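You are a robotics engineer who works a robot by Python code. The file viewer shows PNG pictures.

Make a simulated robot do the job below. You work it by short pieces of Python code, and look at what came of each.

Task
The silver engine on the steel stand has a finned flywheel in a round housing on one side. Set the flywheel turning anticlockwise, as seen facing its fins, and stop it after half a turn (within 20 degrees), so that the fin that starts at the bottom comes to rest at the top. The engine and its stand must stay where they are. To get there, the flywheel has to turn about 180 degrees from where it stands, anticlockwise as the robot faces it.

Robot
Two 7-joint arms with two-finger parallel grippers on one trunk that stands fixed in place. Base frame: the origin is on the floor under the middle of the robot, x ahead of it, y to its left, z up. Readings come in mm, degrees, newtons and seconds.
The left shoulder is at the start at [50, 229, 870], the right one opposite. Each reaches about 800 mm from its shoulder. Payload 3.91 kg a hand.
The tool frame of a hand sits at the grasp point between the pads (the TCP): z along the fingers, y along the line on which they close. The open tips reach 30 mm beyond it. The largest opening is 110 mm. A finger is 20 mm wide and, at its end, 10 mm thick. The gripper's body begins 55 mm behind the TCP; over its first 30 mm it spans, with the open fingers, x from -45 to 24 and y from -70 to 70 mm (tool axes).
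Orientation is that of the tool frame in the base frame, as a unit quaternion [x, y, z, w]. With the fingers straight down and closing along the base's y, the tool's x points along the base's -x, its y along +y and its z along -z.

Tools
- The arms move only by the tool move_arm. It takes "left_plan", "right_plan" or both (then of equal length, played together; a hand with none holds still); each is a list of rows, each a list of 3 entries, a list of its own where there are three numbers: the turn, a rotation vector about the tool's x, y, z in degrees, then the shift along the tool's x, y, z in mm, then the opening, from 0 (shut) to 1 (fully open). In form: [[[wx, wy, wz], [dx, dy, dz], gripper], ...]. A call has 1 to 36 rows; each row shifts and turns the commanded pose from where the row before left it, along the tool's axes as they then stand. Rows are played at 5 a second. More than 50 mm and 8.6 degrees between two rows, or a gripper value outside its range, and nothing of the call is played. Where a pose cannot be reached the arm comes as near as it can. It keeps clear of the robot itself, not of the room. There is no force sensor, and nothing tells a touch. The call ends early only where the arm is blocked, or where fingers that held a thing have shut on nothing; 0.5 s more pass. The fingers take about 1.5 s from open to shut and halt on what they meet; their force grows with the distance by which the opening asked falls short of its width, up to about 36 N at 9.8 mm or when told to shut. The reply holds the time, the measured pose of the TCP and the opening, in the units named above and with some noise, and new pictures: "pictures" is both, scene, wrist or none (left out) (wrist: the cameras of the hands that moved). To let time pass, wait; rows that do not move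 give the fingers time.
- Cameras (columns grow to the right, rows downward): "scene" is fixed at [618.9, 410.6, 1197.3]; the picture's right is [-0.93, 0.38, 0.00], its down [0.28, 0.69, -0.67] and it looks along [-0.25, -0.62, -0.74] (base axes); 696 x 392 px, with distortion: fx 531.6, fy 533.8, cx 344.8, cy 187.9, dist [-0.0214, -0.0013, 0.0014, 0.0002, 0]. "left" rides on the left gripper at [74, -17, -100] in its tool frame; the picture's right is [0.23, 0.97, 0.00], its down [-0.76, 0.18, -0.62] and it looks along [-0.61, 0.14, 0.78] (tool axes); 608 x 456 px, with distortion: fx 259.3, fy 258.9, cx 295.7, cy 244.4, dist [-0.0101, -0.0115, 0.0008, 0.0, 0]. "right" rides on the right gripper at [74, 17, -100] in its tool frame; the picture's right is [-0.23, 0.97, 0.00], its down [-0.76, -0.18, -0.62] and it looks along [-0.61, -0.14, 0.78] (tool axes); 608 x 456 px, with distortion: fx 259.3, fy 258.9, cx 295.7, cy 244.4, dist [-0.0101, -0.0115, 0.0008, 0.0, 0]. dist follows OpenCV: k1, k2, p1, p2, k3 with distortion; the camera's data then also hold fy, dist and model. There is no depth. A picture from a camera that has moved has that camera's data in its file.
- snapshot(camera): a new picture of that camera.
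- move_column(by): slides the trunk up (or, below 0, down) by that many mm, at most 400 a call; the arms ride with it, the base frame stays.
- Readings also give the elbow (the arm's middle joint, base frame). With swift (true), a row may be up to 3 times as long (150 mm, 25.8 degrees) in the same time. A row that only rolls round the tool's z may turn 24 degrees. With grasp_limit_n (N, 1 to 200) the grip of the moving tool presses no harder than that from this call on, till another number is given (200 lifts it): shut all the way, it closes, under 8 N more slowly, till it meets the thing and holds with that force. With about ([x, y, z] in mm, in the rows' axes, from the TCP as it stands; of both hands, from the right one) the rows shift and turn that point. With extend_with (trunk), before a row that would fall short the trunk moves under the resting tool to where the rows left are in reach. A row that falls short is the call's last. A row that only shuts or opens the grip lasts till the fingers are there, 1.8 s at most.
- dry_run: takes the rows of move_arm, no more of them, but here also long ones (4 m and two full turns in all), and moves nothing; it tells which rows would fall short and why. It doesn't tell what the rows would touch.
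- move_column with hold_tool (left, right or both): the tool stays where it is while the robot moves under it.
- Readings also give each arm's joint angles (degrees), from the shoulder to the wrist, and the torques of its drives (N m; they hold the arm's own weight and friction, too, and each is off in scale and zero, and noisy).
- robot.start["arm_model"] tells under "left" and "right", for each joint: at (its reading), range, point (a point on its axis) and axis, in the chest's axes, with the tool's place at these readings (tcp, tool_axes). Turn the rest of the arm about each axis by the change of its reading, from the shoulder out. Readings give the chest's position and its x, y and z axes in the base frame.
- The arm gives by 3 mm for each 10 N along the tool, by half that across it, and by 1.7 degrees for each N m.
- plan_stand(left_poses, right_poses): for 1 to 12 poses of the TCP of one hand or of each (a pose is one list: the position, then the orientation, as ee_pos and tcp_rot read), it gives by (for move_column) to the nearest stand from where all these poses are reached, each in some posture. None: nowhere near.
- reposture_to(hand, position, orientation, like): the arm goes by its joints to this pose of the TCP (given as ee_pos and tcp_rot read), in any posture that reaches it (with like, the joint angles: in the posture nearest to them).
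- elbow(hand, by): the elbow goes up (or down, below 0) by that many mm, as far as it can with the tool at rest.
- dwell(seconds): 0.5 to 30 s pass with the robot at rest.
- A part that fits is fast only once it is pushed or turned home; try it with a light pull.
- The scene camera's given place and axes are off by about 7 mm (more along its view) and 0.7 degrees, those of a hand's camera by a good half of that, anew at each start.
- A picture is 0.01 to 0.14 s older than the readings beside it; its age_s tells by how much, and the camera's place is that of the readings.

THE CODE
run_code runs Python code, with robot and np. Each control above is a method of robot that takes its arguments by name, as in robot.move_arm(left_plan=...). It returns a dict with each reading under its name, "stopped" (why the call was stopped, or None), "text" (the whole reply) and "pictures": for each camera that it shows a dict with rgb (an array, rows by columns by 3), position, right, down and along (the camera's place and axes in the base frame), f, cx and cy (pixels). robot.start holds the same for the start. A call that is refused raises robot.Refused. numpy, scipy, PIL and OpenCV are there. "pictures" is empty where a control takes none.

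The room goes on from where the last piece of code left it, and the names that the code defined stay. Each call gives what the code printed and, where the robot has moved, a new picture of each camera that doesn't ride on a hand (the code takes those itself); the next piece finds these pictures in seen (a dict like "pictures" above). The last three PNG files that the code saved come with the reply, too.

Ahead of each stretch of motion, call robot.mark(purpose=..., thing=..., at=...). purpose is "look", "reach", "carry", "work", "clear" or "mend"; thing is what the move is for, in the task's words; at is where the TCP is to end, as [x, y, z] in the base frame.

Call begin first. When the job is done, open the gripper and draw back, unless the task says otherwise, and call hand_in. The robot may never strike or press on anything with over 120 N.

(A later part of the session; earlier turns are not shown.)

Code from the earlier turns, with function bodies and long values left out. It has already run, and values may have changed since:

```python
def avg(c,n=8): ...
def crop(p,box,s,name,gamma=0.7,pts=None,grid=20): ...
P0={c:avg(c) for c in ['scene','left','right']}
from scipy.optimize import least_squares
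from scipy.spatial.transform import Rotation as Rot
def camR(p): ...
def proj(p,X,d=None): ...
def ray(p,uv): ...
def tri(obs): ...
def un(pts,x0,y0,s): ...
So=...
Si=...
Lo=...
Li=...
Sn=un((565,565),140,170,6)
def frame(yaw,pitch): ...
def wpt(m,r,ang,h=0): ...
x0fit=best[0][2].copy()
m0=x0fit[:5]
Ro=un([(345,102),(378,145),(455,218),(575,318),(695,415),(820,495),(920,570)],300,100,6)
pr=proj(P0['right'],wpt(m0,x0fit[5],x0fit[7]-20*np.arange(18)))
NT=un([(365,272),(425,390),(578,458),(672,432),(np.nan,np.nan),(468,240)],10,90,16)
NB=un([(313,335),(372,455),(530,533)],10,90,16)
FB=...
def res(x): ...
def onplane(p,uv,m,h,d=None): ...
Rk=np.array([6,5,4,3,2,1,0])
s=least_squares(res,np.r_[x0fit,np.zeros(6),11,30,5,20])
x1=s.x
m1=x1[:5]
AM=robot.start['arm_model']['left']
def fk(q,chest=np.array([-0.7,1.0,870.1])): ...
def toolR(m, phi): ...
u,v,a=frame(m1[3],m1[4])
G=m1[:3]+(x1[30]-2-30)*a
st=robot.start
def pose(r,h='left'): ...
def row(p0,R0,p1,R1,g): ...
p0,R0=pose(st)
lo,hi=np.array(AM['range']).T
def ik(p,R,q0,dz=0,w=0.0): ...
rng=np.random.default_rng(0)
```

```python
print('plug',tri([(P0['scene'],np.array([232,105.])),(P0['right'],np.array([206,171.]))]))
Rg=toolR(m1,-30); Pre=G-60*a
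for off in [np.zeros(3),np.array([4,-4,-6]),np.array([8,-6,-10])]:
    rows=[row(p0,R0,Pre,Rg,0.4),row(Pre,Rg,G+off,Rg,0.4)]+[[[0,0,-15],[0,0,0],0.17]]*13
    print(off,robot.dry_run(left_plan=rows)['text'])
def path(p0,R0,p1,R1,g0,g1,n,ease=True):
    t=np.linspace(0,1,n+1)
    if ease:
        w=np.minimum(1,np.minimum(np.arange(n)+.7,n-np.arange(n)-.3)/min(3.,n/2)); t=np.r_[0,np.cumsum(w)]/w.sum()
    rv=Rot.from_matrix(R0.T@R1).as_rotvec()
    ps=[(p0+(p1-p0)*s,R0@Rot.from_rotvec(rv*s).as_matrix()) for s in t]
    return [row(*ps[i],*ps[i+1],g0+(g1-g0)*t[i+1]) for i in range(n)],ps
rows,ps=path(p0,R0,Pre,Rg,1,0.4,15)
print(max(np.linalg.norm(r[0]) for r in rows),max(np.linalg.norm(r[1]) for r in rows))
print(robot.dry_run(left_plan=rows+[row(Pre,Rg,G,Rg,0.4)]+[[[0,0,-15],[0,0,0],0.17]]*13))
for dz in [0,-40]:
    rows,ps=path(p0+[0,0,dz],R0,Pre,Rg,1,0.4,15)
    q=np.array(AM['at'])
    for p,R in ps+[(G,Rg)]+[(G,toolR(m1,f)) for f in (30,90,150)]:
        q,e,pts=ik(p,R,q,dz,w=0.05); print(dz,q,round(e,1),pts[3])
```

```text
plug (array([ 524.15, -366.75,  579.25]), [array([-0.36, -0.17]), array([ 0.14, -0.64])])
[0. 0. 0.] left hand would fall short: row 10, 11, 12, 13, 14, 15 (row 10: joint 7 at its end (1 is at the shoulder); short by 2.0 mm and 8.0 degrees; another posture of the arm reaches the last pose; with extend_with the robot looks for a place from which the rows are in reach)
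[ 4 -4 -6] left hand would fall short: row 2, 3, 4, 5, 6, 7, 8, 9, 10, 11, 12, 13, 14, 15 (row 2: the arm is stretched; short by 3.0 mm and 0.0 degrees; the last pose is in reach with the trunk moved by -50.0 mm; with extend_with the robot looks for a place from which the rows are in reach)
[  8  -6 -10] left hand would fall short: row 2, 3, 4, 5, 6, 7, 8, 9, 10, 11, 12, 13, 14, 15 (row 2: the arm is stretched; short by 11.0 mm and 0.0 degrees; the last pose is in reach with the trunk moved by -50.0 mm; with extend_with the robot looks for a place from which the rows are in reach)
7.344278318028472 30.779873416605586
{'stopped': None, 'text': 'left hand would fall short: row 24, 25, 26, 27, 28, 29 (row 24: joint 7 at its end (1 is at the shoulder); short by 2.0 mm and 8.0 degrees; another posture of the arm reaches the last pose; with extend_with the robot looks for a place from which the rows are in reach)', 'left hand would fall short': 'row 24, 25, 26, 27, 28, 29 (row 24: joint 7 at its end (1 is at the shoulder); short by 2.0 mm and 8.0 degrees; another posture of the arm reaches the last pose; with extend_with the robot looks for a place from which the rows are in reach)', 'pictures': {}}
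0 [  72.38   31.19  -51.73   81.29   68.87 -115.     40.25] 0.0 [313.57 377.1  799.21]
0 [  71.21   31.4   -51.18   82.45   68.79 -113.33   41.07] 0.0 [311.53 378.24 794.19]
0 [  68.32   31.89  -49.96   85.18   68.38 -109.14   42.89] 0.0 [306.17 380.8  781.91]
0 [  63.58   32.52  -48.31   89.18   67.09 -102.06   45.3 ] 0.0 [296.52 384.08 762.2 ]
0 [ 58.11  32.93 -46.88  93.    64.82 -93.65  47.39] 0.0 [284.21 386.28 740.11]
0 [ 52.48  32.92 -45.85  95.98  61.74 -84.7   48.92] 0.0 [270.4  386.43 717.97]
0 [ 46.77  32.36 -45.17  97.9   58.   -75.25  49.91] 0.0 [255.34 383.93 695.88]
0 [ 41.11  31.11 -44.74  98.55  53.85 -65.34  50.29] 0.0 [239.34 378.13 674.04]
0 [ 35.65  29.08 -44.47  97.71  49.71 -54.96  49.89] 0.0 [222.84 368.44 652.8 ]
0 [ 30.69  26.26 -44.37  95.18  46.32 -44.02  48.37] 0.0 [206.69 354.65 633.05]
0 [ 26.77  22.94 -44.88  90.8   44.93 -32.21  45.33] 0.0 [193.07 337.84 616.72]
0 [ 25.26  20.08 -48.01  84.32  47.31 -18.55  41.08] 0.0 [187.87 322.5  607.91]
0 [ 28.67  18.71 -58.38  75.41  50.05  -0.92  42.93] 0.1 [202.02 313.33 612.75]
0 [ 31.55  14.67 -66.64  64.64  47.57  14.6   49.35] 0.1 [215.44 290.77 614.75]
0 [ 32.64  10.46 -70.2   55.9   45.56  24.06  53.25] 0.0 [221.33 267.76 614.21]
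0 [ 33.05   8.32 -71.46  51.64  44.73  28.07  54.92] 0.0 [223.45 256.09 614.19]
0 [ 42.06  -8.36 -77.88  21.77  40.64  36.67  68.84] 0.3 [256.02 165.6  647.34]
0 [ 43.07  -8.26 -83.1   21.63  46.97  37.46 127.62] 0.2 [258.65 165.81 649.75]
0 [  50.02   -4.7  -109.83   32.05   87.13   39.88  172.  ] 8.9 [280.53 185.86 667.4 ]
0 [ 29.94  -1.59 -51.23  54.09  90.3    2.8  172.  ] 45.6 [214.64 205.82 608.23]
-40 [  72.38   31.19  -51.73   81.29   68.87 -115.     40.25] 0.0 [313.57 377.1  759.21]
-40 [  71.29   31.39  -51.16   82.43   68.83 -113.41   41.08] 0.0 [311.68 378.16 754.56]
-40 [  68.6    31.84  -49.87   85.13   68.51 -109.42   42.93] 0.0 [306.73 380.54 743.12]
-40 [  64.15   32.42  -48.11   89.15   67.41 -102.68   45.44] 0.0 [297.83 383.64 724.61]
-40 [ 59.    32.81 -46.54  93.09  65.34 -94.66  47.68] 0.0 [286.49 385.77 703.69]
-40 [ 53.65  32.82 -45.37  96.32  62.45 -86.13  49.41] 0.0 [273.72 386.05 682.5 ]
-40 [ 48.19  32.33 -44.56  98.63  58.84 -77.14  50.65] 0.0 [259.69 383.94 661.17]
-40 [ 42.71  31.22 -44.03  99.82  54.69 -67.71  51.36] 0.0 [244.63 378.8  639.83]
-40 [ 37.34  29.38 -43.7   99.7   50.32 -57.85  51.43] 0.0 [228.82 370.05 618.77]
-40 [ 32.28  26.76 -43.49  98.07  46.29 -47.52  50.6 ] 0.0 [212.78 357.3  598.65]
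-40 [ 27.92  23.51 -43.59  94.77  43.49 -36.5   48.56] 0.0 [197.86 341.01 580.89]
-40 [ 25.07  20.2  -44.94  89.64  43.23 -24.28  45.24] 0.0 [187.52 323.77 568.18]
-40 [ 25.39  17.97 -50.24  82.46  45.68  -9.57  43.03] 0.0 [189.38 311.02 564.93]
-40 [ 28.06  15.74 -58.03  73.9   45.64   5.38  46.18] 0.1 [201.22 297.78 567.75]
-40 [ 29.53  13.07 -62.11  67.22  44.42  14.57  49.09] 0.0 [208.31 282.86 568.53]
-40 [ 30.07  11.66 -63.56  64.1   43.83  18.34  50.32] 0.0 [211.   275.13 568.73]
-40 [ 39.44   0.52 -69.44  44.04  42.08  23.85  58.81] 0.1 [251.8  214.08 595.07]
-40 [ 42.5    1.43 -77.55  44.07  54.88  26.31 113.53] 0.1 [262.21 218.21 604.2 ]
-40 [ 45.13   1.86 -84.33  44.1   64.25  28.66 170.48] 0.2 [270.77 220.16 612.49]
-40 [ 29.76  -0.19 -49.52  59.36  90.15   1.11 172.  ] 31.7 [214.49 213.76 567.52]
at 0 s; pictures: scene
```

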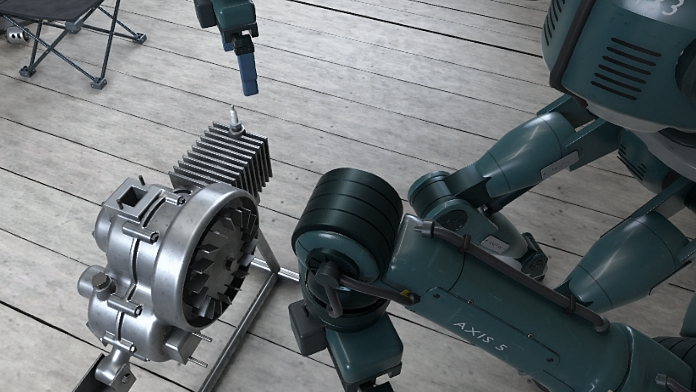

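```python
Rg=toolR(m1,-150)
rows,ps=path(p0,R0,Pre,Rg,1,0.4,19)
print(max(np.linalg.norm(r[0]) for r in rows),max(np.linalg.norm(r[1]) for r in rows))
print(robot.dry_run(left_plan=rows+[row(Pre,Rg,G,Rg,0.4)]+[[[0,0,-15],[0,0,0],0.17]]*13)['text'])
dz=-50
rows,ps=path(p0+[0,0,dz],R0,Pre,Rg,1,0.4,19)
q=np.array(AM['at'])
for p,R in ps+[(G,Rg)]+[(G,toolR(m1,f)) for f in (-90,-30,30,45)]:
    q,e,pts=ik(p,R,q,dz,w=0.05); print(dz,q,round(e,1),pts[3],pts[5])
d=ray(P0['scene'],[435,195])[0]
for y in (-60,-100,-150): print(P0['scene']['position']+d*(y-410.6)/d[1])
# the same arm motion as it would be with the trunk 50 mm lower
print(robot.dry_run(left_plan=rows+[row(Pre,Rg,G,Rg,0.4)]+[[[0,0,-15],[0,0,0],0.17]]*13)['text'])
```

```text
7.838910787714589 23.272587217433493
left hand would fall short: row 24, 25, 26, 27, 28, 29, 30, 31, 32, 33 (row 24: joint 7 at its end (1 is at the shoulder); short by 1.0 mm and 8.0 degrees; another posture of the arm reaches the last pose; with extend_with the robot looks for a place from which the rows are in reach)
-50 [  72.38   31.19  -51.73   81.29   68.87 -115.     40.25] 0.0 [313.57 377.1  749.21] [535.48 213.76 869.4 ]
-50 [  71.84   31.36  -52.03   82.75   68.07 -113.87   39.94] 0.0 [312.48 377.86 746.81] [530.89 209.31 866.22]
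-50 [  70.57   31.75  -52.81   86.14   65.98 -111.07   39.17] 0.0 [309.83 379.59 741.07] [519.72 198.9  857.99]
-50 [  68.58   32.31  -54.27   91.12   62.24 -106.51   37.95] 0.0 [305.57 381.98 732.19] [502.04 183.53 843.49]
-50 [  66.42   32.83  -56.21   96.01   57.46 -101.26   36.63] 0.0 [300.76 384.12 722.54] [482.79 168.11 825.36]
-50 [ 64.28  33.25 -58.48 100.18  52.02 -95.84  35.37] 0.0 [295.85 385.7  713.  ] [464.32 154.42 805.19]
-50 [ 62.13  33.53 -61.05 103.56  45.9  -90.23  34.2 ] 0.0 [290.86 386.63 703.41] [446.98 142.42 783.11]
-50 [ 59.97  33.65 -63.84 106.07  39.14 -84.43  33.14] 0.0 [285.77 386.84 693.67] [431.1  132.01 759.28]
-50 [ 57.77  33.59 -66.75 107.63  31.78 -78.43  32.24] 0.0 [280.57 386.21 683.67] [417.   123.08 733.9 ]
-50 [ 55.51  33.31 -69.64 108.16  23.89 -72.2   31.54] 0.0 [275.28 384.59 673.35] [404.95 115.5  707.18]
-50 [ 53.19  32.79 -72.36 107.63  15.52 -65.73  31.13] 0.0 [269.88 381.84 662.65] [395.18 109.1  679.38]
-50 [ 50.79  31.96 -74.71 106.     6.7  -59.01  31.15] 0.0 [264.36 377.74 651.52] [387.88 103.68 650.77]
-50 [ 48.28  30.8  -76.47 103.29  -2.68 -52.05  31.76] 0.0 [258.63 372.03 639.79] [383.2   99.05 621.64]
-50 [ 45.55  29.22 -77.38  99.51 -12.88 -44.82  33.18] 0.0 [252.35 364.3  627.13] [381.25  94.97 592.28]
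-50 [ 42.43  27.12 -77.01  94.67 -24.48 -37.26  35.77] 0.0 [244.81 353.97 612.96] [382.06  91.23 562.98]
-50 [ 38.6   24.29 -74.69  88.77 -38.77 -29.14  40.3 ] 0.1 [234.71 339.96 596.42] [385.62  87.57 534.07]
-50 [ 34.32  20.52 -70.32  81.77 -59.86 -20.64  50.75] 0.1 [222.31 321.04 578.69] [391.87  83.73 505.88]
-50 [ 38.79  18.73 -78.44  74.41 -84.44 -23.04  75.95] 0.2 [240.31 310.99 588.9 ] [399.66  79.93 481.25]
-50 [ 42.19  16.91 -84.86  69.11 -94.81 -27.24  87.94] 0.1 [253.76 301.13 597.3 ] [405.7   77.4  466.06]
-50 [ 43.34  15.94 -87.22  66.76 -98.24 -29.07  91.88] 0.0 [258.4  295.91 600.03] [408.42  76.3  459.93]
-50 [  48.95    3.5   -91.9    47.67 -102.93  -30.45  104.86] 0.1 [283.17 228.98 615.64] [451.31  34.4  459.98]
-50 [ 50.26   3.42 -95.01  47.69 -99.41 -31.78 164.26] 0.2 [287.08 228.61 620.2 ] [451.24  34.33 459.98]
-50 [ 24.98 -12.34 -21.81  47.79 -55.61  23.76 111.8 ] 0.4 [193.44 156.52 554.91] [451.37  34.52 460.31]
-50 [ 27.22  -8.19 -32.32  47.56 -35.73  20.43 162.06] 0.1 [204.04 175.27 556.35] [451.33  34.32 459.68]
-50 [ 28.35  -6.54 -36.77  47.59 -26.4   19.34 172.  ] 0.0 [209.05 182.8  557.89] [451.34  34.35 459.78]
[268.61 -60.   545.94]
[ 238.84 -100.    490.57]
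[ 201.62 -150.    421.37]
left hand would fall short: row 25, 26, 27, 28, 29, 30, 31, 32, 33 (row 25: joint 7 at its end (1 is at the shoulder); short by 0.0 mm and 6.0 degrees; another posture of the arm reaches the last pose; with extend_with the robot looks for a place from which the rows are in reach)
at 0 s; pictures: scene
```

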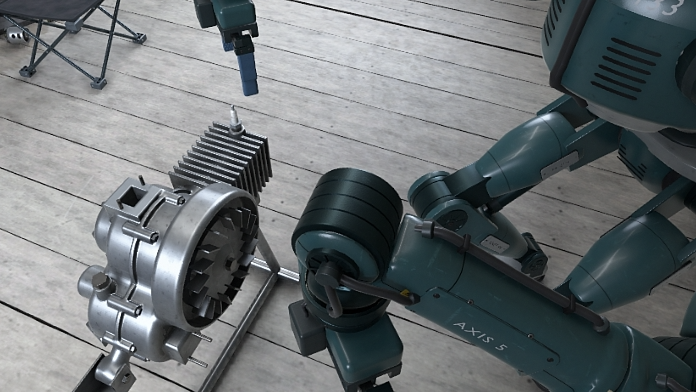

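```python
def path2(p0,R0,p1,R1,g0,g1,n):
    w=np.minimum(1,np.minimum(np.arange(n)+.7,n-np.arange(n)-.3)/min(3.,n/2)); t=np.r_[0,np.cumsum(w)]/w.sum()
    z0,z1=R0[:,2],R1[:,2]; ax=np.cross(z0,z1); ang=np.arctan2(np.linalg.norm(ax),z0@z1); ax/=np.linalg.norm(ax)
    Rs=Rot.from_rotvec(ax*ang).as_matrix()@R0; tw=Rot.from_matrix(Rs.T@R1).as_rotvec()
    ps=[(p0+(p1-p0)*s,Rot.from_rotvec(ax*ang*s).as_matrix()@R0@Rot.from_rotvec(tw*s).as_matrix()) for s in t]
    return [row(*ps[i],*ps[i+1],g0+(g1-g0)*t[i+1]) for i in range(n)],ps
Pre=G-45*a
rows,ps=path2(p0+[0,0,-50],R0,Pre,Rg,1,0.4,19)
print(max(np.linalg.norm(r[0]) for r in rows),max(np.linalg.norm(r[1]) for r in rows))
q=np.array(AM['at'])
for p,R in ps+[(G,Rg)]+[(G,toolR(m1,f)) for f in (-90,-30,30,45)]:
    q,e,pts=ik(p,R,q,-50,w=0.05); print(q,round(e,1),pts[3],pts[5])
print(robot.dry_run(left_plan=rows+[row(Pre,Rg,G,Rg,0.4)]+[[[0,0,-15],[0,0,0],0.17]]*16)['text'])
```

```text
8.397254474442594 21.75477172038776
[  72.38   31.19  -51.73   81.29   68.87 -115.     40.25] 0.0 [313.57 377.1  749.21] [535.48 213.76 869.4 ]
[  71.68   31.39  -51.52   82.23   68.85 -113.69   39.3 ] 0.0 [312.2  378.08 746.24] [532.72 212.73 866.23]
[  69.98   31.86  -51.08   84.44   68.68 -110.42   36.93] 0.0 [308.73 380.4  739.02] [526.04 210.22 858.13]
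[  67.23   32.56  -50.58   87.77   68.03 -104.98   32.94] 0.0 [302.83 383.8  727.53] [515.49 206.18 844.12]
[ 64.13  33.25 -50.32  91.15  66.79 -98.62  28.26] 0.0 [295.75 387.1  714.83] [503.96 201.49 826.93]
[ 60.99  33.82 -50.38  94.13  65.02 -91.93  23.38] 0.0 [288.24 389.76 702.26] [492.75 196.49 808.05]
[ 57.86  34.24 -50.76  96.62  62.73 -84.92  18.37] 0.0 [280.44 391.61 689.88] [481.97 191.07 787.54]
[ 54.76  34.45 -51.48  98.57  59.94 -77.6   13.3 ] 0.0 [272.54 392.48 677.75] [471.73 185.12 765.47]
[ 51.76  34.42 -52.53  99.87  56.65 -70.     8.24] 0.0 [264.77 392.16 665.89] [462.14 178.54 741.9 ]
[ 48.89  34.1  -53.88 100.45  52.86 -62.14   3.28] 0.0 [257.34 390.42 654.31] [453.3  171.23 716.94]
[ 46.19  33.42 -55.47 100.23  48.56 -54.06  -1.47] 0.0 [250.47 387.   642.94] [445.3 163.1 690.7]
[ 43.66  32.32 -57.18  99.13  43.66 -45.81  -5.87] 0.0 [244.24 381.53 631.59] [438.21 154.07 663.28]
[ 41.19  30.69 -58.77  97.08  38.02 -37.5   -9.8 ] 0.0 [238.47 373.51 619.8 ] [432.13 144.07 634.82]
[ 38.58  28.37 -59.77  94.03  31.49 -29.25 -13.31] 0.0 [232.44 362.1  606.76] [427.11 133.04 605.46]
[ 35.54  25.18 -59.6   89.89  24.2  -21.11 -16.82] 0.0 [224.95 346.26 591.78] [423.22 120.91 575.34]
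[ 32.08  20.98 -57.94  84.58  16.7  -12.84 -21.07] 0.0 [215.31 325.17 575.39] [420.49 107.64 544.62]
[ 28.62  15.79 -54.95  77.95   9.86  -3.98 -26.71] 0.0 [204.46 298.62 559.88] [418.96  93.19 513.46]
[ 26.12  10.42 -51.59  70.61   4.84   4.87 -33.13] 0.0 [195.97 270.66 549.3 ] [418.64  79.16 485.16]
[ 25.1    6.77 -49.32  65.16   2.25  10.99 -37.67] 0.0 [192.5  251.49 545.27] [418.94  69.82 467.27]
[ 24.84   5.21 -48.36  62.68   1.29  13.65 -39.62] 0.0 [191.67 243.26 544.32] [419.19  65.85 459.88]
[ 31.91  -2.66 -48.64  47.65   1.26  18.11 -39.43] 0.0 [223.91 200.61 564.86] [451.38  34.44 459.91]
[ 35.2   -0.23 -58.04  47.63  23.13  19.01   7.44] 0.1 [236.65 211.81 572.98] [451.32  34.36 459.84]
[ 38.71   1.6  -67.24  47.65  41.7   21.19  57.35] 0.1 [249.5  220.2  582.77] [451.27  34.33 459.86]
[ 42.1    2.74 -75.64  47.68  55.84  23.96 110.94] 0.1 [261.25 225.49 593.04] [451.22  34.29 459.9 ]
[ 43.01   2.94 -77.82  47.64  58.97  24.79 124.84] 0.0 [264.31 226.4  595.92] [451.31  34.35 459.84]
every row is in reach
at 0 s; pictures: scene
```

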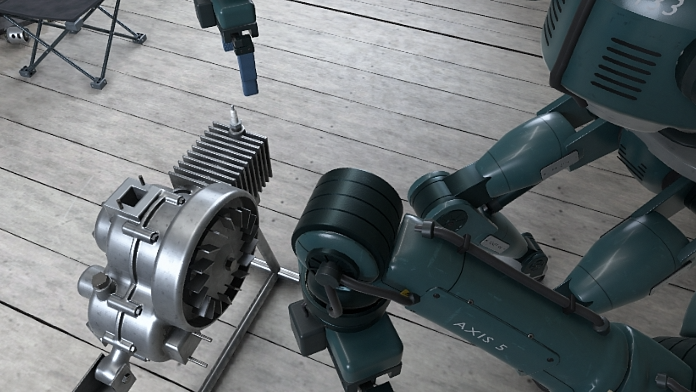

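```python
robot.mark(purpose='reach',thing='flywheel (its hub nut)',at=[float(c) for c in G])
r=robot.move_column(by=-50); print(r['text'])
p0,R0=pose(r)
rows,ps=path2(p0,R0,Pre,Rg,1,0.4,19)
dr=robot.dry_run(left_plan=rows+[row(Pre,Rg,G,Rg,0.4)]+[[[0,0,-15],[0,0,0],0.17]]*14)['text']; print(dr)
if dr.startswith('every'):
    r=robot.move_arm(left_plan=rows); print(r['text'])
    P1={c:avg(c) for c in ['scene','left','right']}
    crop(P1['left'],(0,0,608,456),2,'a.png',grid=50)
    crop(P1['right'],(0,0,608,456),2,'b.png',grid=50)
```

```text
time_s: 1.2
left_ee_pos: [535.4, 212.8, 680.1]
left_tcp_rot: [0.0, 1.0, 0.0, 0.0]
left_width: 109.8
left_joint angles: [72.3, 31.2, -51.5, 81.4, 68.8, -115.2, 40.3]
left_joint torques: [13.76, 0.15, 7.29, 2.29, -0.01, 0.14, 0.01]
left_elbow: [314.5, 374.9, 748.3]
right_ee_pos: [510.0, -266.5, 696.6]
right_tcp_rot: [0.0, 1.0, 0.0, 0.0]
right_width: 110.0
right_joint angles: [81.9, 45.2, -65.7, 87.7, -96.8, 108.2, -139.8]
right_joint torques: [9.79, -0.31, 5.14, 1.46, 0.08, 0.15, 0.21]
right_elbow: [281.0, -431.4, 792.7]
trunk travel left (down, up): [-40.0, 463.0]
chest position: [0.4, -1.3, 819.4]
chest axes: [[1.0, 0.0, 0.0], [0.0, 1.0, 0.0], [0.0, 0.0, 1.0]]
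every row is in reach
time_s: 6.5
left_ee_pos: [554.6, -67.3, 459.2]
left_tcp_rot: [0.558, 0.435, 0.098, 0.7]
left_width: 44.1
left_joint angles: [29.3, 8.8, -58.5, 63.1, 33.6, 15.2, -63.2]
left_joint torques: [11.03, -2.74, 4.96, 5.64, -0.08, 0.85, 0.03]
left_elbow: [215.8, 260.4, 555.4]
right_ee_pos: [512.7, -266.8, 696.0]
right_tcp_rot: [0.0, 1.0, 0.0, 0.0]
right_width: 110.0
right_joint angles: [81.8, 45.2, -65.7, 87.7, -96.8, 108.1, -139.8]
right_joint torques: [10.54, -0.89, 5.45, 0.86, 0.15, 0.24, 0.2]
right_elbow: [281.0, -431.4, 792.7]
left joints allow a turn about the tool's z of: [0.0, -250.0]
trunk travel left (down, up): [-40.0, 463.0]
chest position: [0.4, -1.3, 819.3]
chest axes: [[1.0, 0.0, 0.0], [0.0, 1.0, 0.0], [0.0, 0.0, 1.0]]
at 6 s; pictures: scene, a.png, b.png
```

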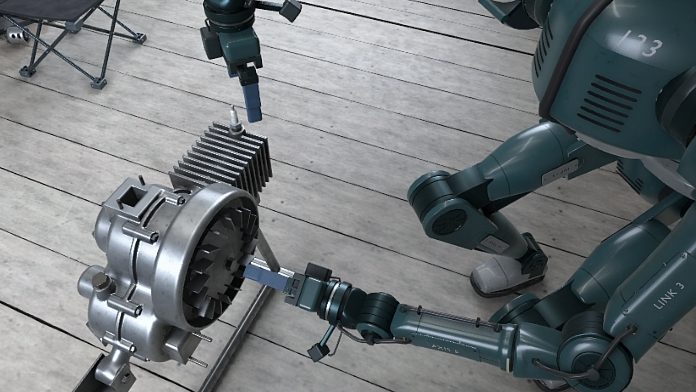

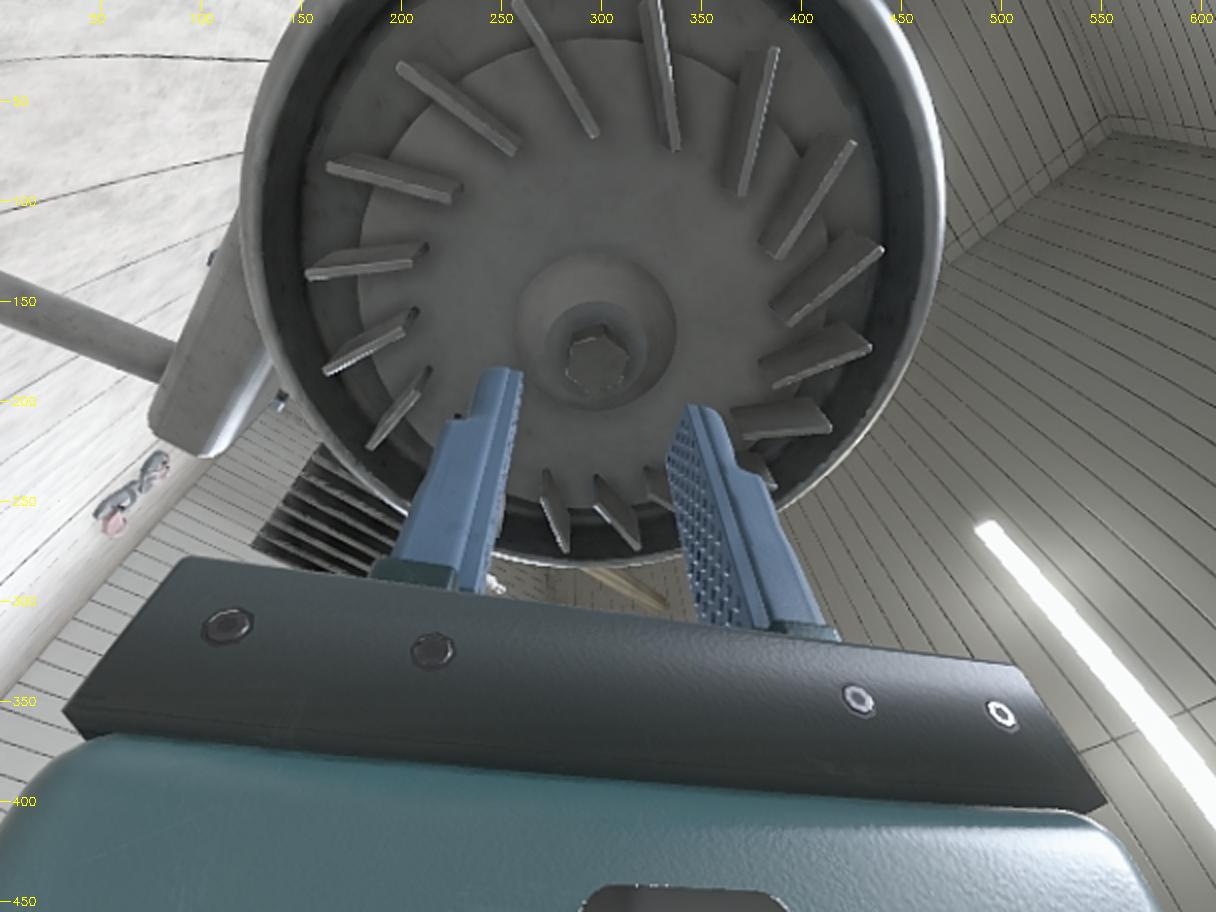

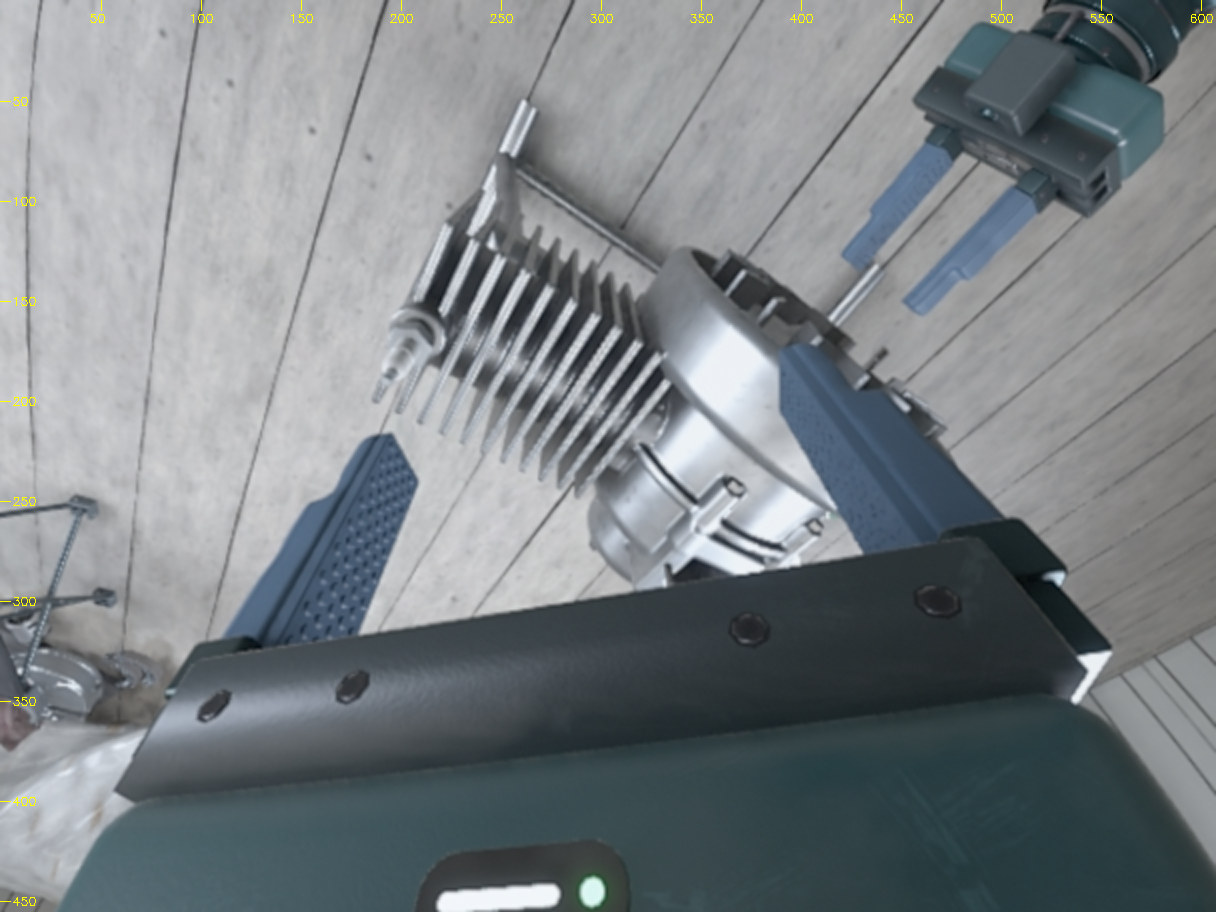

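```python
r1=r
crop(P1['left'],(140,0,300,240),5,'a.png',gamma=0.6)
crop(P1['left'],(260,0,460,290),4,'b.png',gamma=0.6)
crop(P1['left'],(230,115,370,255),8,'c.png',gamma=0.6)
```

```text
at 6 s; pictures: a.png, b.png, c.png
```

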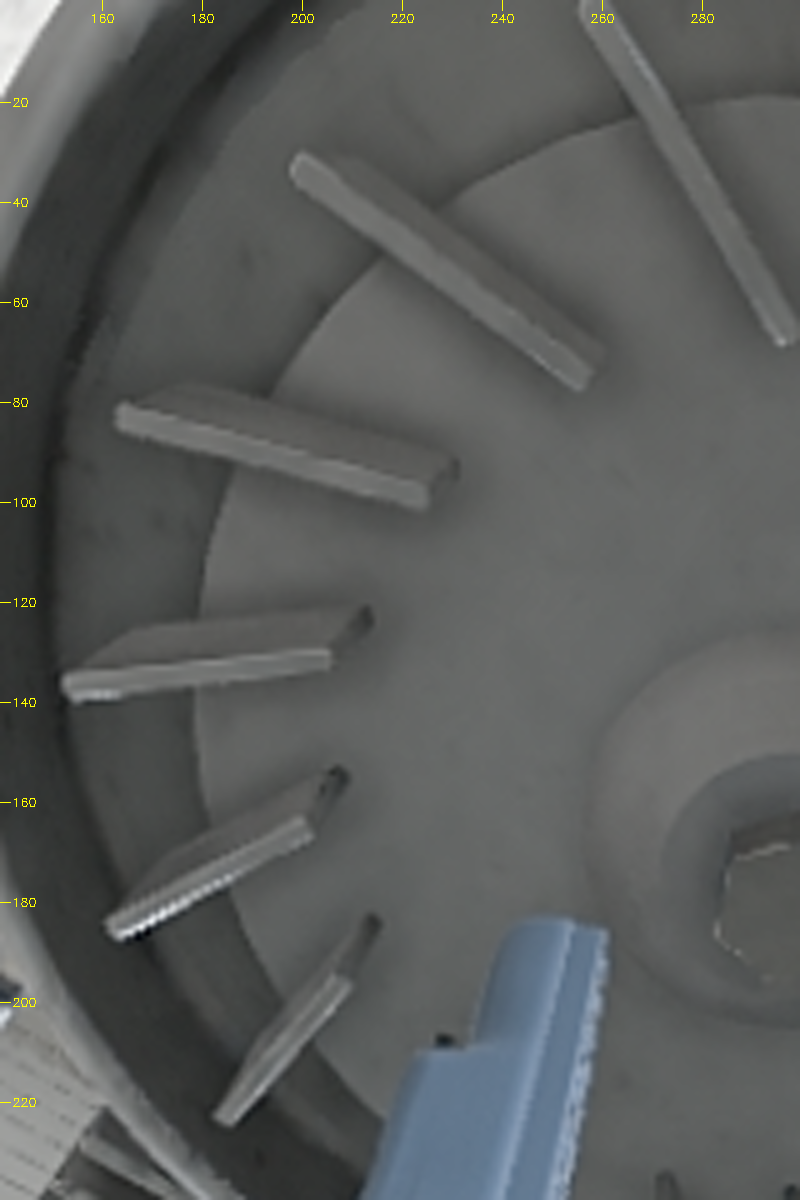

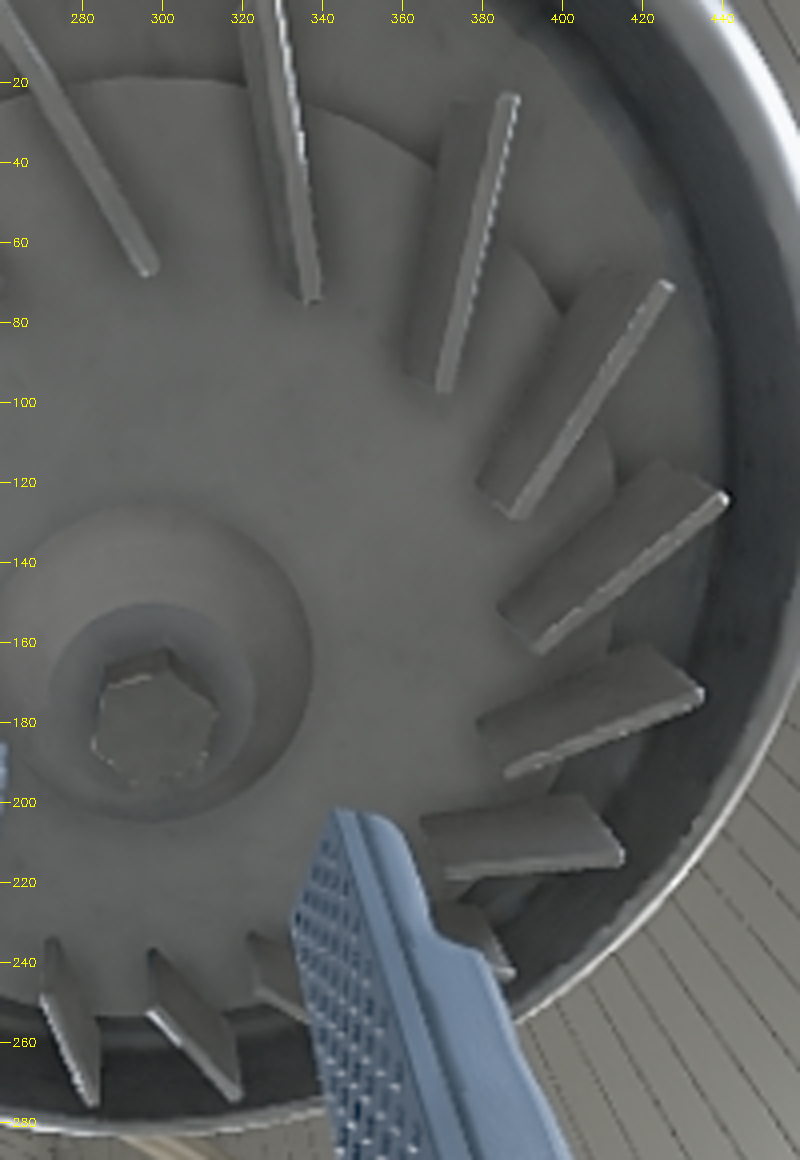

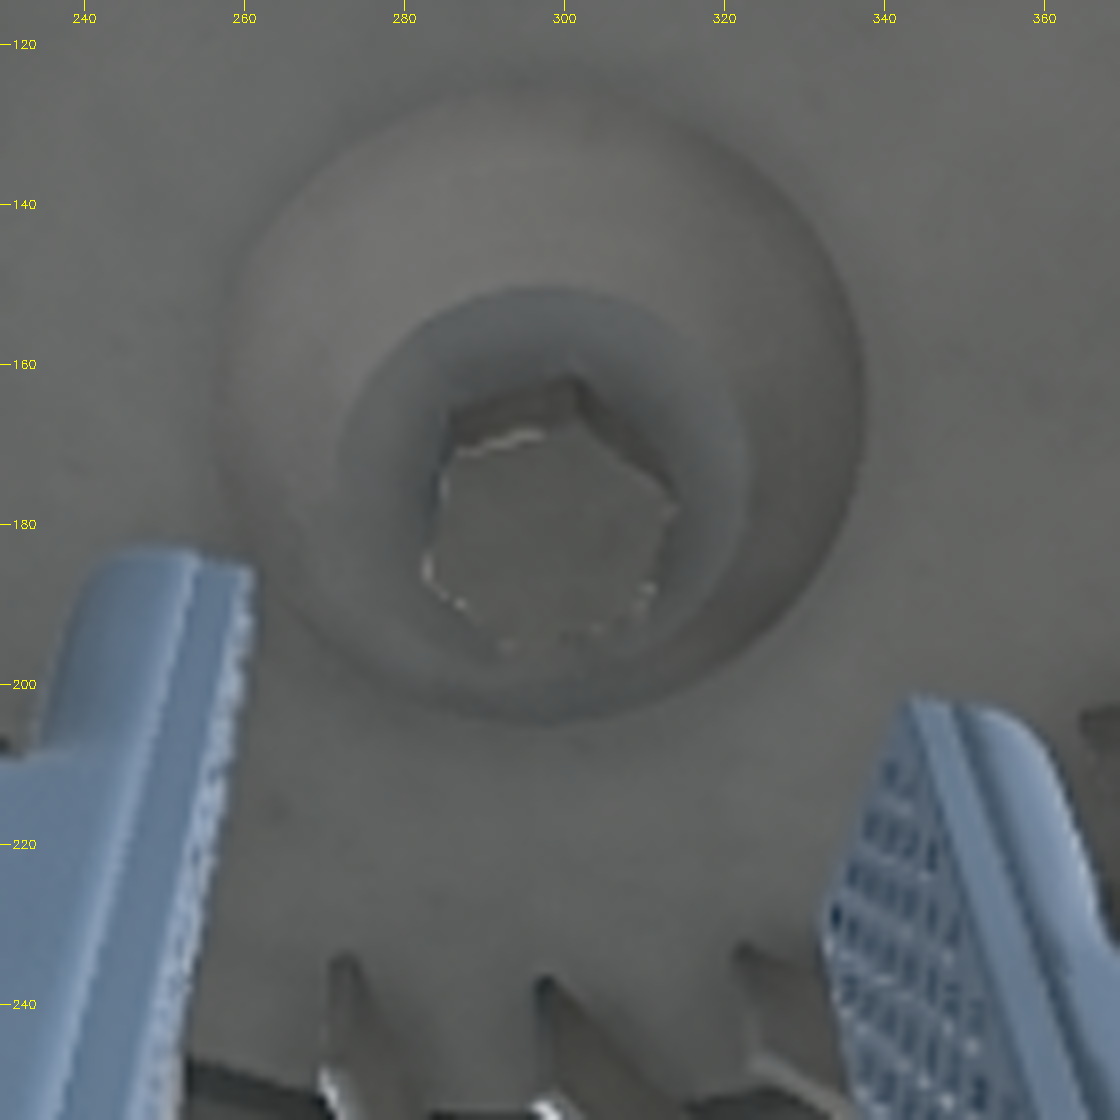

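```python
n2=(np.nan,np.nan)
Ao=np.r_[un([(223,1120),(112,932),(64,688),(117,415),(296,163),n2],140,0,5),un([n2,(511,95),(668,283),(726,495),(703,694),(624,857),(513,974),n2,(237,1100),(93,1105)],260,0,4)]
Ai=np.r_[un([(345,980),(308,825),(331,658),(428,497),(586,380),(786,342)],140,0,5),un([(311,301),(443,392),(517,517),(538,650),(505,772),(445,875),n2,(257,990),(151,1010),(45,998)],260,0,4)]
AN=un([(447,452),(572,420),(680,500),(648,610),(515,660),(423,570)],230,115,8); ANB=un([(448,412),(572,372)],230,115,8)
pp=proj(P1['left'],wpt(m1,x1[5],x1[7]-20*np.arange(18))); k0=np.argmin(np.linalg.norm(pp-Ao[0],axis=1)); print(k0,pp[k0],Ao[0])
pp=proj(P1['left'],wpt(m1,x1[28],x1[29]+60*np.arange(6),x1[9])); j0=np.argmin(np.linalg.norm((pp-pp.mean(0))-(AN[0]-AN.mean(0)),axis=1)); print(j0,pp.mean(0),AN.mean(0))
rs=[robot.snapshot(camera='left') for _ in range(2)]; print(rs[0].keys())
pA,RA=pose(r1); pS,RS=pose(st)
print('cam in tool',RA.T@(P1['left']['position']-pA),RS.T@(P0['left']['position']-pS))
T44=un([(253,567),(908,697),(822,920)],230,115,8); T110=un([(393,347),(797,427),(767,478)],0,0,2)
def res2(x,show=False):
    m=x[:5]; ro,ri,ph,sk,hn=x[5:10]; dl=x[16:22]; rn,pn,hb,hf=x[28:32]; fw,fz=x[32:34]
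    d1=np.r_[RA@RS.T@dl[:3],dl[3:]]; k=np.arange(16)+k0; p=P1['left']
    out=[proj(p,wpt(m,ro,ph-20*k),d1)-Ao,proj(p,wpt(m,ri,ph+sk-20*k),d1)-Ai,
         proj(p,wpt(m,rn,pn+60*(j0-np.arange(6)),hn),d1)-AN,proj(p,wpt(m,rn,pn+60*(j0-np.arange(2)),hb),d1)-ANB]
    tp=lambda w: np.array([[fw,-w/2,fz],[fw,w/2,fz],[-fw,w/2,fz]])
    f=[proj(p,pA+tp(44.0)@RA.T,d1)-T44,proj(P0['left'],pS+tp(109.9)@RS.T,dl)-T110]
    if show: print(np.nanstd(np.concatenate(out)),out[2],out[3],f)
    return np.r_[res(x[:32]),np.nan_to_num(np.concatenate(out).ravel())/0.5,np.concatenate(f).ravel()/1.0,(fw-9.5)/1,(fz-29.5)/0.7]
s=least_squares(res2,np.r_[x1,10,30]); x2=s.x; print(s.cost,x2); print(np.sqrt(np.diag(np.linalg.inv(s.jac.T@s.jac)))); res2(x2,True)
m2=x2[:5]; u,v,a=frame(m2[3],m2[4])
print('nut top in tool',RA.T@(m2[:3]+x2[9]*a-pA),'nut base',RA.T@(m2[:3]+x2[30]*a-pA),'axis',RA.T@a*57.3)
```

```text
7 [184.56 217.72] [184.2 223.6]
4 [295.18 177.73] [298.   181.48]
dict_keys(['stopped', 'text', 'taken', 'pictures'])
cam in tool [ 73.3  -15.79 -99.77] [  73.8  -17.2 -100.5]
127.4970498797533 [ 603.98 -115.21  459.56  -44.67   -0.1    93.33   64.05  114.8   -11.86   -4.2    -1.02    0.54   -3.05   -0.14   -0.11    0.32    0.5    -2.59
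   -3.33    0.14    0.09   -0.75   -1.48    1.97    0.38   -0.14   -0.1    -0.09   10.87   30.15    4.76   19.19    9.78   28.94]
[0.3  0.45 0.23 0.14 0.08 0.2  0.14 0.12 0.08 0.23 2.23 2.41 2.19 0.14 0.14 0.19 0.43 0.35 0.55 0.14 0.1  0.1  1.47 1.43 1.88 0.21 0.21 0.22 0.1
 0.52 0.33 0.33 0.26 0.55]
0.4956629260750926 [[ 0.12  0.44]
 [ 0.51 -0.56]
 [-0.97  0.12]
 [-1.01  1.01]
 [ 0.5  -0.82]
 [ 0.05  0.76]] [[0.22 0.2 ]
 [0.09 0.35]] [array([[ 0.18,  0.27],
       [-1.81, -0.17],
       [-1.71,  0.36]]), array([[ 3.52,  0.63],
       [-0.63,  0.07],
       [-0.08,  1.03]])]
nut top in tool [-0.22  0.37 64.61] nut base [-0.3   0.32 73.56] axis [-0.48 -0.33 57.3 ]
at 6 s; pictures: none, as the robot has not moved
```

```python
ps_=[robot.snapshot(camera='left')['pictures']['left'] for _ in range(6)]
print(np.array([p['position'] for p in ps_])); print(np.array([p['along'] for p in ps_])*100)
# camera mount, from the start pose
Rc=np.array([[0.2298,0.9733,0],[-0.7617,0.18,-0.6225],[-0.6058,0.1428,0.7827]]); U,S_,Vt=np.linalg.svd(Rc); Rc=U@Vt
def toolfromcam(p):
    R=camR(p).T@Rc; return p['position']-R@np.array([73.9,-17.4,-100.3]),R
print(toolfromcam(P1['left'])[0],pose(r1)[0],Pre, np.degrees(Rot.from_matrix(Rg.T@toolfromcam(P1['left'])[1]).as_rotvec()),np.degrees(Rot.from_matrix(Rg.T@pose(r1)[1]).as_rotvec()))
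pA,RA=toolfromcam(P1['left']); pS,RS=toolfromcam(P0['left'])
s=least_squares(res2,x2); x2=s.x; print(s.cost,x2); res2(x2,True)
m2=x2[:5]; u,v,a=frame(m2[3],m2[4])
print('nut top in tool',RA.T@(m2[:3]+x2[9]*a-pA),'nut base',RA.T@(m2[:3]+x2[30]*a-pA),'axis',RA.T@a*57.3)
```

```text
[[521.6  42.1 409. ]
 [521.6  42.1 409. ]
 [521.6  42.1 409. ]
 [521.6  42.1 409. ]
 [521.6  42.1 409. ]
 [521.6  42.1 409. ]]
[[ 24.59 -87.13  42.47]
 [ 24.59 -87.13  42.47]
 [ 24.59 -87.13  42.47]
 [ 24.59 -87.13  42.47]
 [ 24.59 -87.13  42.47]
 [ 24.59 -87.13  42.47]]
[555.05 -67.56 460.77] [554.6 -67.3 459.2] [555.18 -66.83 459.85] [-0.03  0.16  0.15] [-0.05  0.19  0.03]
126.50060132878205 [ 603.88 -114.65  460.13  -44.68   -0.1    93.3    64.03  114.78  -11.86   -4.2    -1.14    0.73   -2.67   -0.12   -0.11    0.31    0.47   -1.83
   -2.92    0.15    0.13   -0.76   -1.5     2.39    0.59   -0.14   -0.14   -0.1    10.87   30.14    4.76   19.19    9.83   28.95]
0.49794541669512626 [[ 0.11  0.44]
 [ 0.5  -0.56]
 [-0.97  0.12]
 [-1.01  1.01]
 [ 0.5  -0.82]
 [ 0.05  0.76]] [[0.22 0.2 ]
 [0.08 0.34]] [array([[ 1.62,  0.78],
       [-1.13,  0.28],
       [-1.1 ,  0.69]]), array([[ 2.66,  0.36],
       [-1.56, -0.27],
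       [-0.99,  0.83]])]
nut top in tool [ 0.48 -0.38 63.64] nut base [ 0.41 -0.43 72.6 ] axis [-0.46 -0.31 57.3 ]
at 6 s; pictures: none, as the robot has not moved
```

```python
G=Pre+41.5*Rg[:,2]
robot.mark(purpose='reach',thing='flywheel (its hub nut)',at=[float(c) for c in G])
rows=[[[0,0,0],[0,0,d],g] for d,g in zip([7,11,10,7,4.5,2],[.37,.34,.31,.28,.28,.28])]
r=robot.move_arm(left_plan=rows); print(r['text'])
P2={c:avg(c,5) for c in ['scene','left','right']}
d1=np.r_[RA@RS.T@x2[16:19],x2[19:22]]
crop(P2['left'],(230,150,370,290),7,'a.png',gamma=0.6,pts=[(proj(P2['left'],wpt(m2,x2[28],x2[29]+60*np.arange(6),x2[9]),d1),(255,0,0))])
crop(P2['scene'],(140,170,320,350),5,'b.png')
crop(P2['left'],(0,0,608,456),2,'c.png',grid=50)
```

```text
time_s: 8.8
left_ee_pos: [585.1, -95.5, 459.6]
left_tcp_rot: [0.556, 0.434, 0.1, 0.702]
left_width: 30.8
left_joint angles: [41.6, 3.7, -75.3, 49.1, 56.6, 23.9, -70.3]
left_joint torques: [12.38, -3.17, 5.38, 4.21, -0.08, 0.91, 0.0]
left_elbow: [259.4, 230.4, 588.9]
right_ee_pos: [512.8, -266.8, 696.0]
right_tcp_rot: [0.0, 1.0, 0.0, 0.0]
right_width: 110.0
right_joint angles: [81.8, 45.2, -65.7, 87.7, -96.8, 108.1, -139.8]
right_joint torques: [10.06, -0.95, 5.62, 0.9, 0.19, 0.24, 0.22]
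right_elbow: [281.0, -431.4, 792.7]
left joints allow a turn about the tool's z of: [30.0, -250.0]
trunk travel left (down, up): [-40.0, 463.0]
chest position: [0.4, -1.3, 819.6]
chest axes: [[1.0, 0.0, 0.0], [0.0, 1.0, 0.0], [0.0, 0.0, 1.0]]
at 9 s; pictures: scene, a.png, b.png, c.png
```

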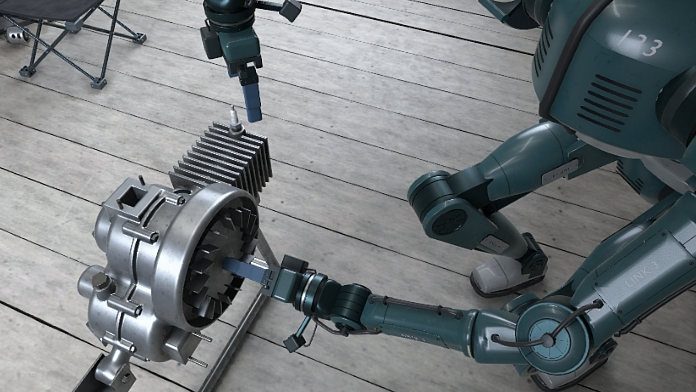

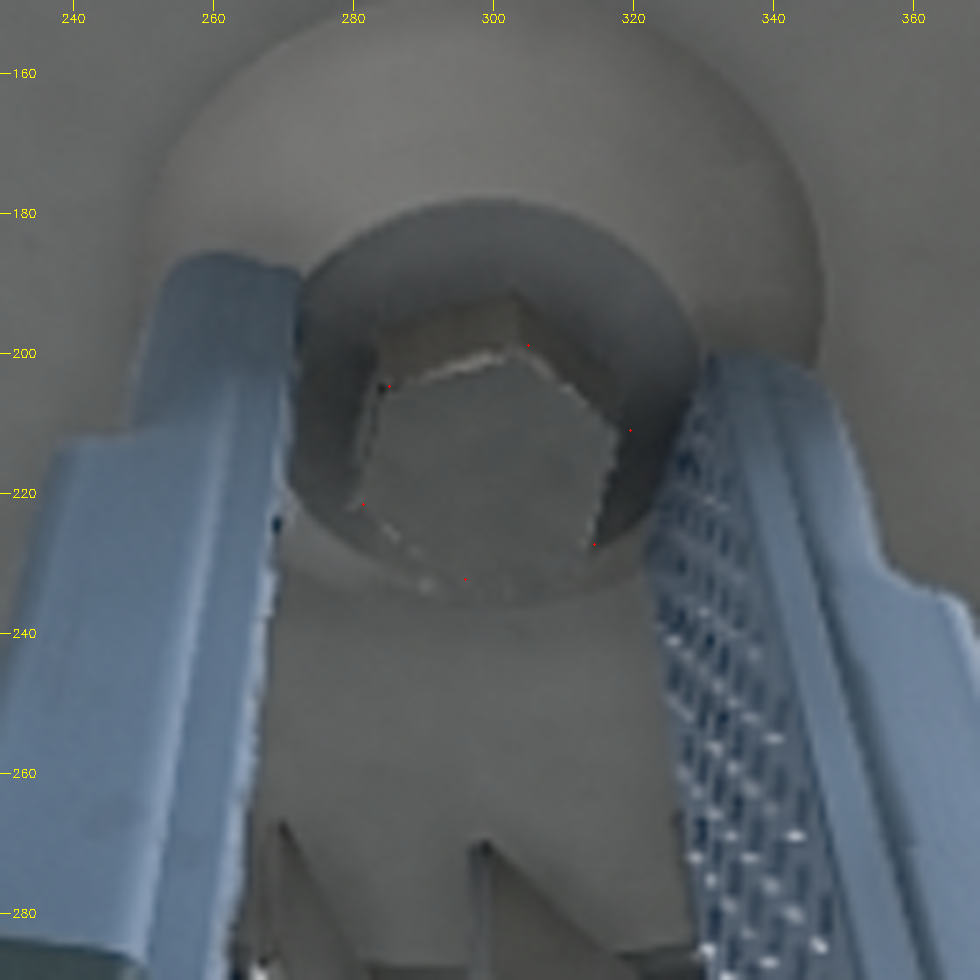

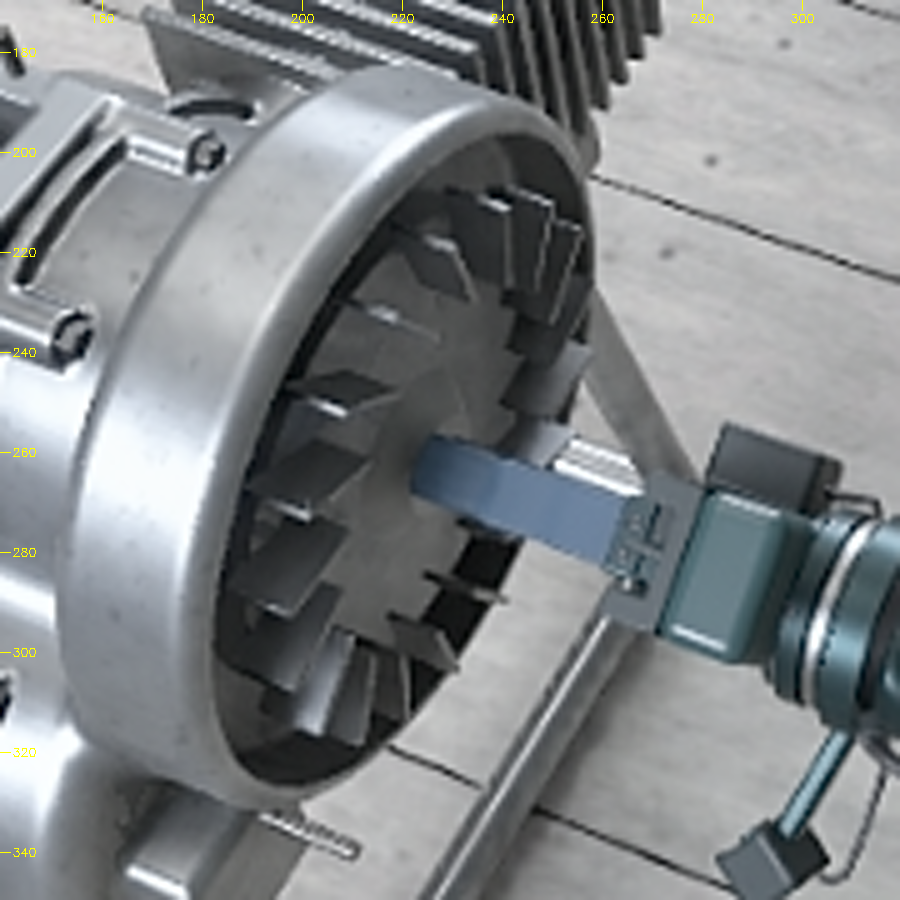

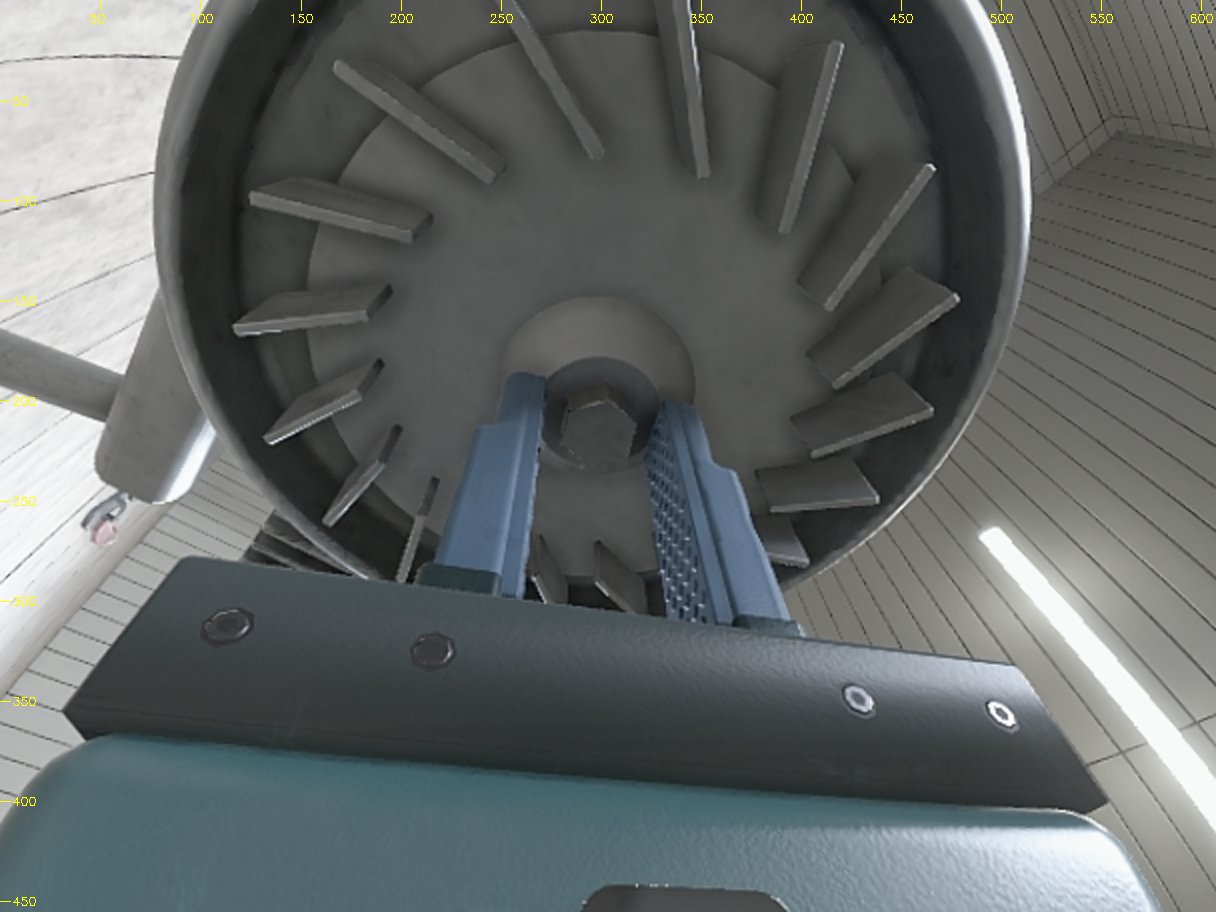

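```python
r=robot.move_arm(left_plan=[[[0,0,0],[0,0,0],0.0]]); print(r['text'])
r3=r
P3={c:avg(c,5) for c in ['scene','left']}
crop(P3['left'],(0,0,608,456),2,'c.png',grid=50)
print(robot.dry_run(left_plan=[[[0,0,-10],[0,0,0],0.0]]*19)['text'])
```

```text
time_s: 9.3
left_ee_pos: [583.9, -94.7, 459.7]
left_tcp_rot: [0.556, 0.434, 0.1, 0.702]
left_width: 18.8
left_joint angles: [41.4, 3.8, -75.1, 49.5, 56.6, 23.8, -70.6]
left_joint torques: [11.78, -3.12, 5.18, 3.92, -0.01, 0.73, -0.01]
left_elbow: [255.6, 228.2, 590.3]
right_ee_pos: [512.7, -266.8, 696.0]
right_tcp_rot: [0.0, 1.0, 0.0, 0.0]
right_width: 110.0
right_joint angles: [81.8, 45.2, -65.7, 87.7, -96.8, 108.1, -139.8]
right_joint torques: [10.0, -0.95, 5.61, 0.95, 0.15, 0.24, 0.21]
right_elbow: [281.0, -431.4, 792.7]
left joints allow a turn about the tool's z of: [30.0, -250.0]
trunk travel left (down, up): [-40.0, 463.0]
chest position: [0.4, -1.3, 819.7]
chest axes: [[1.0, 0.0, 0.0001], [0.0, 1.0, 0.0], [-0.0001, 0.0, 1.0]]
every row is in reach
at 9 s; pictures: scene, c.png
```

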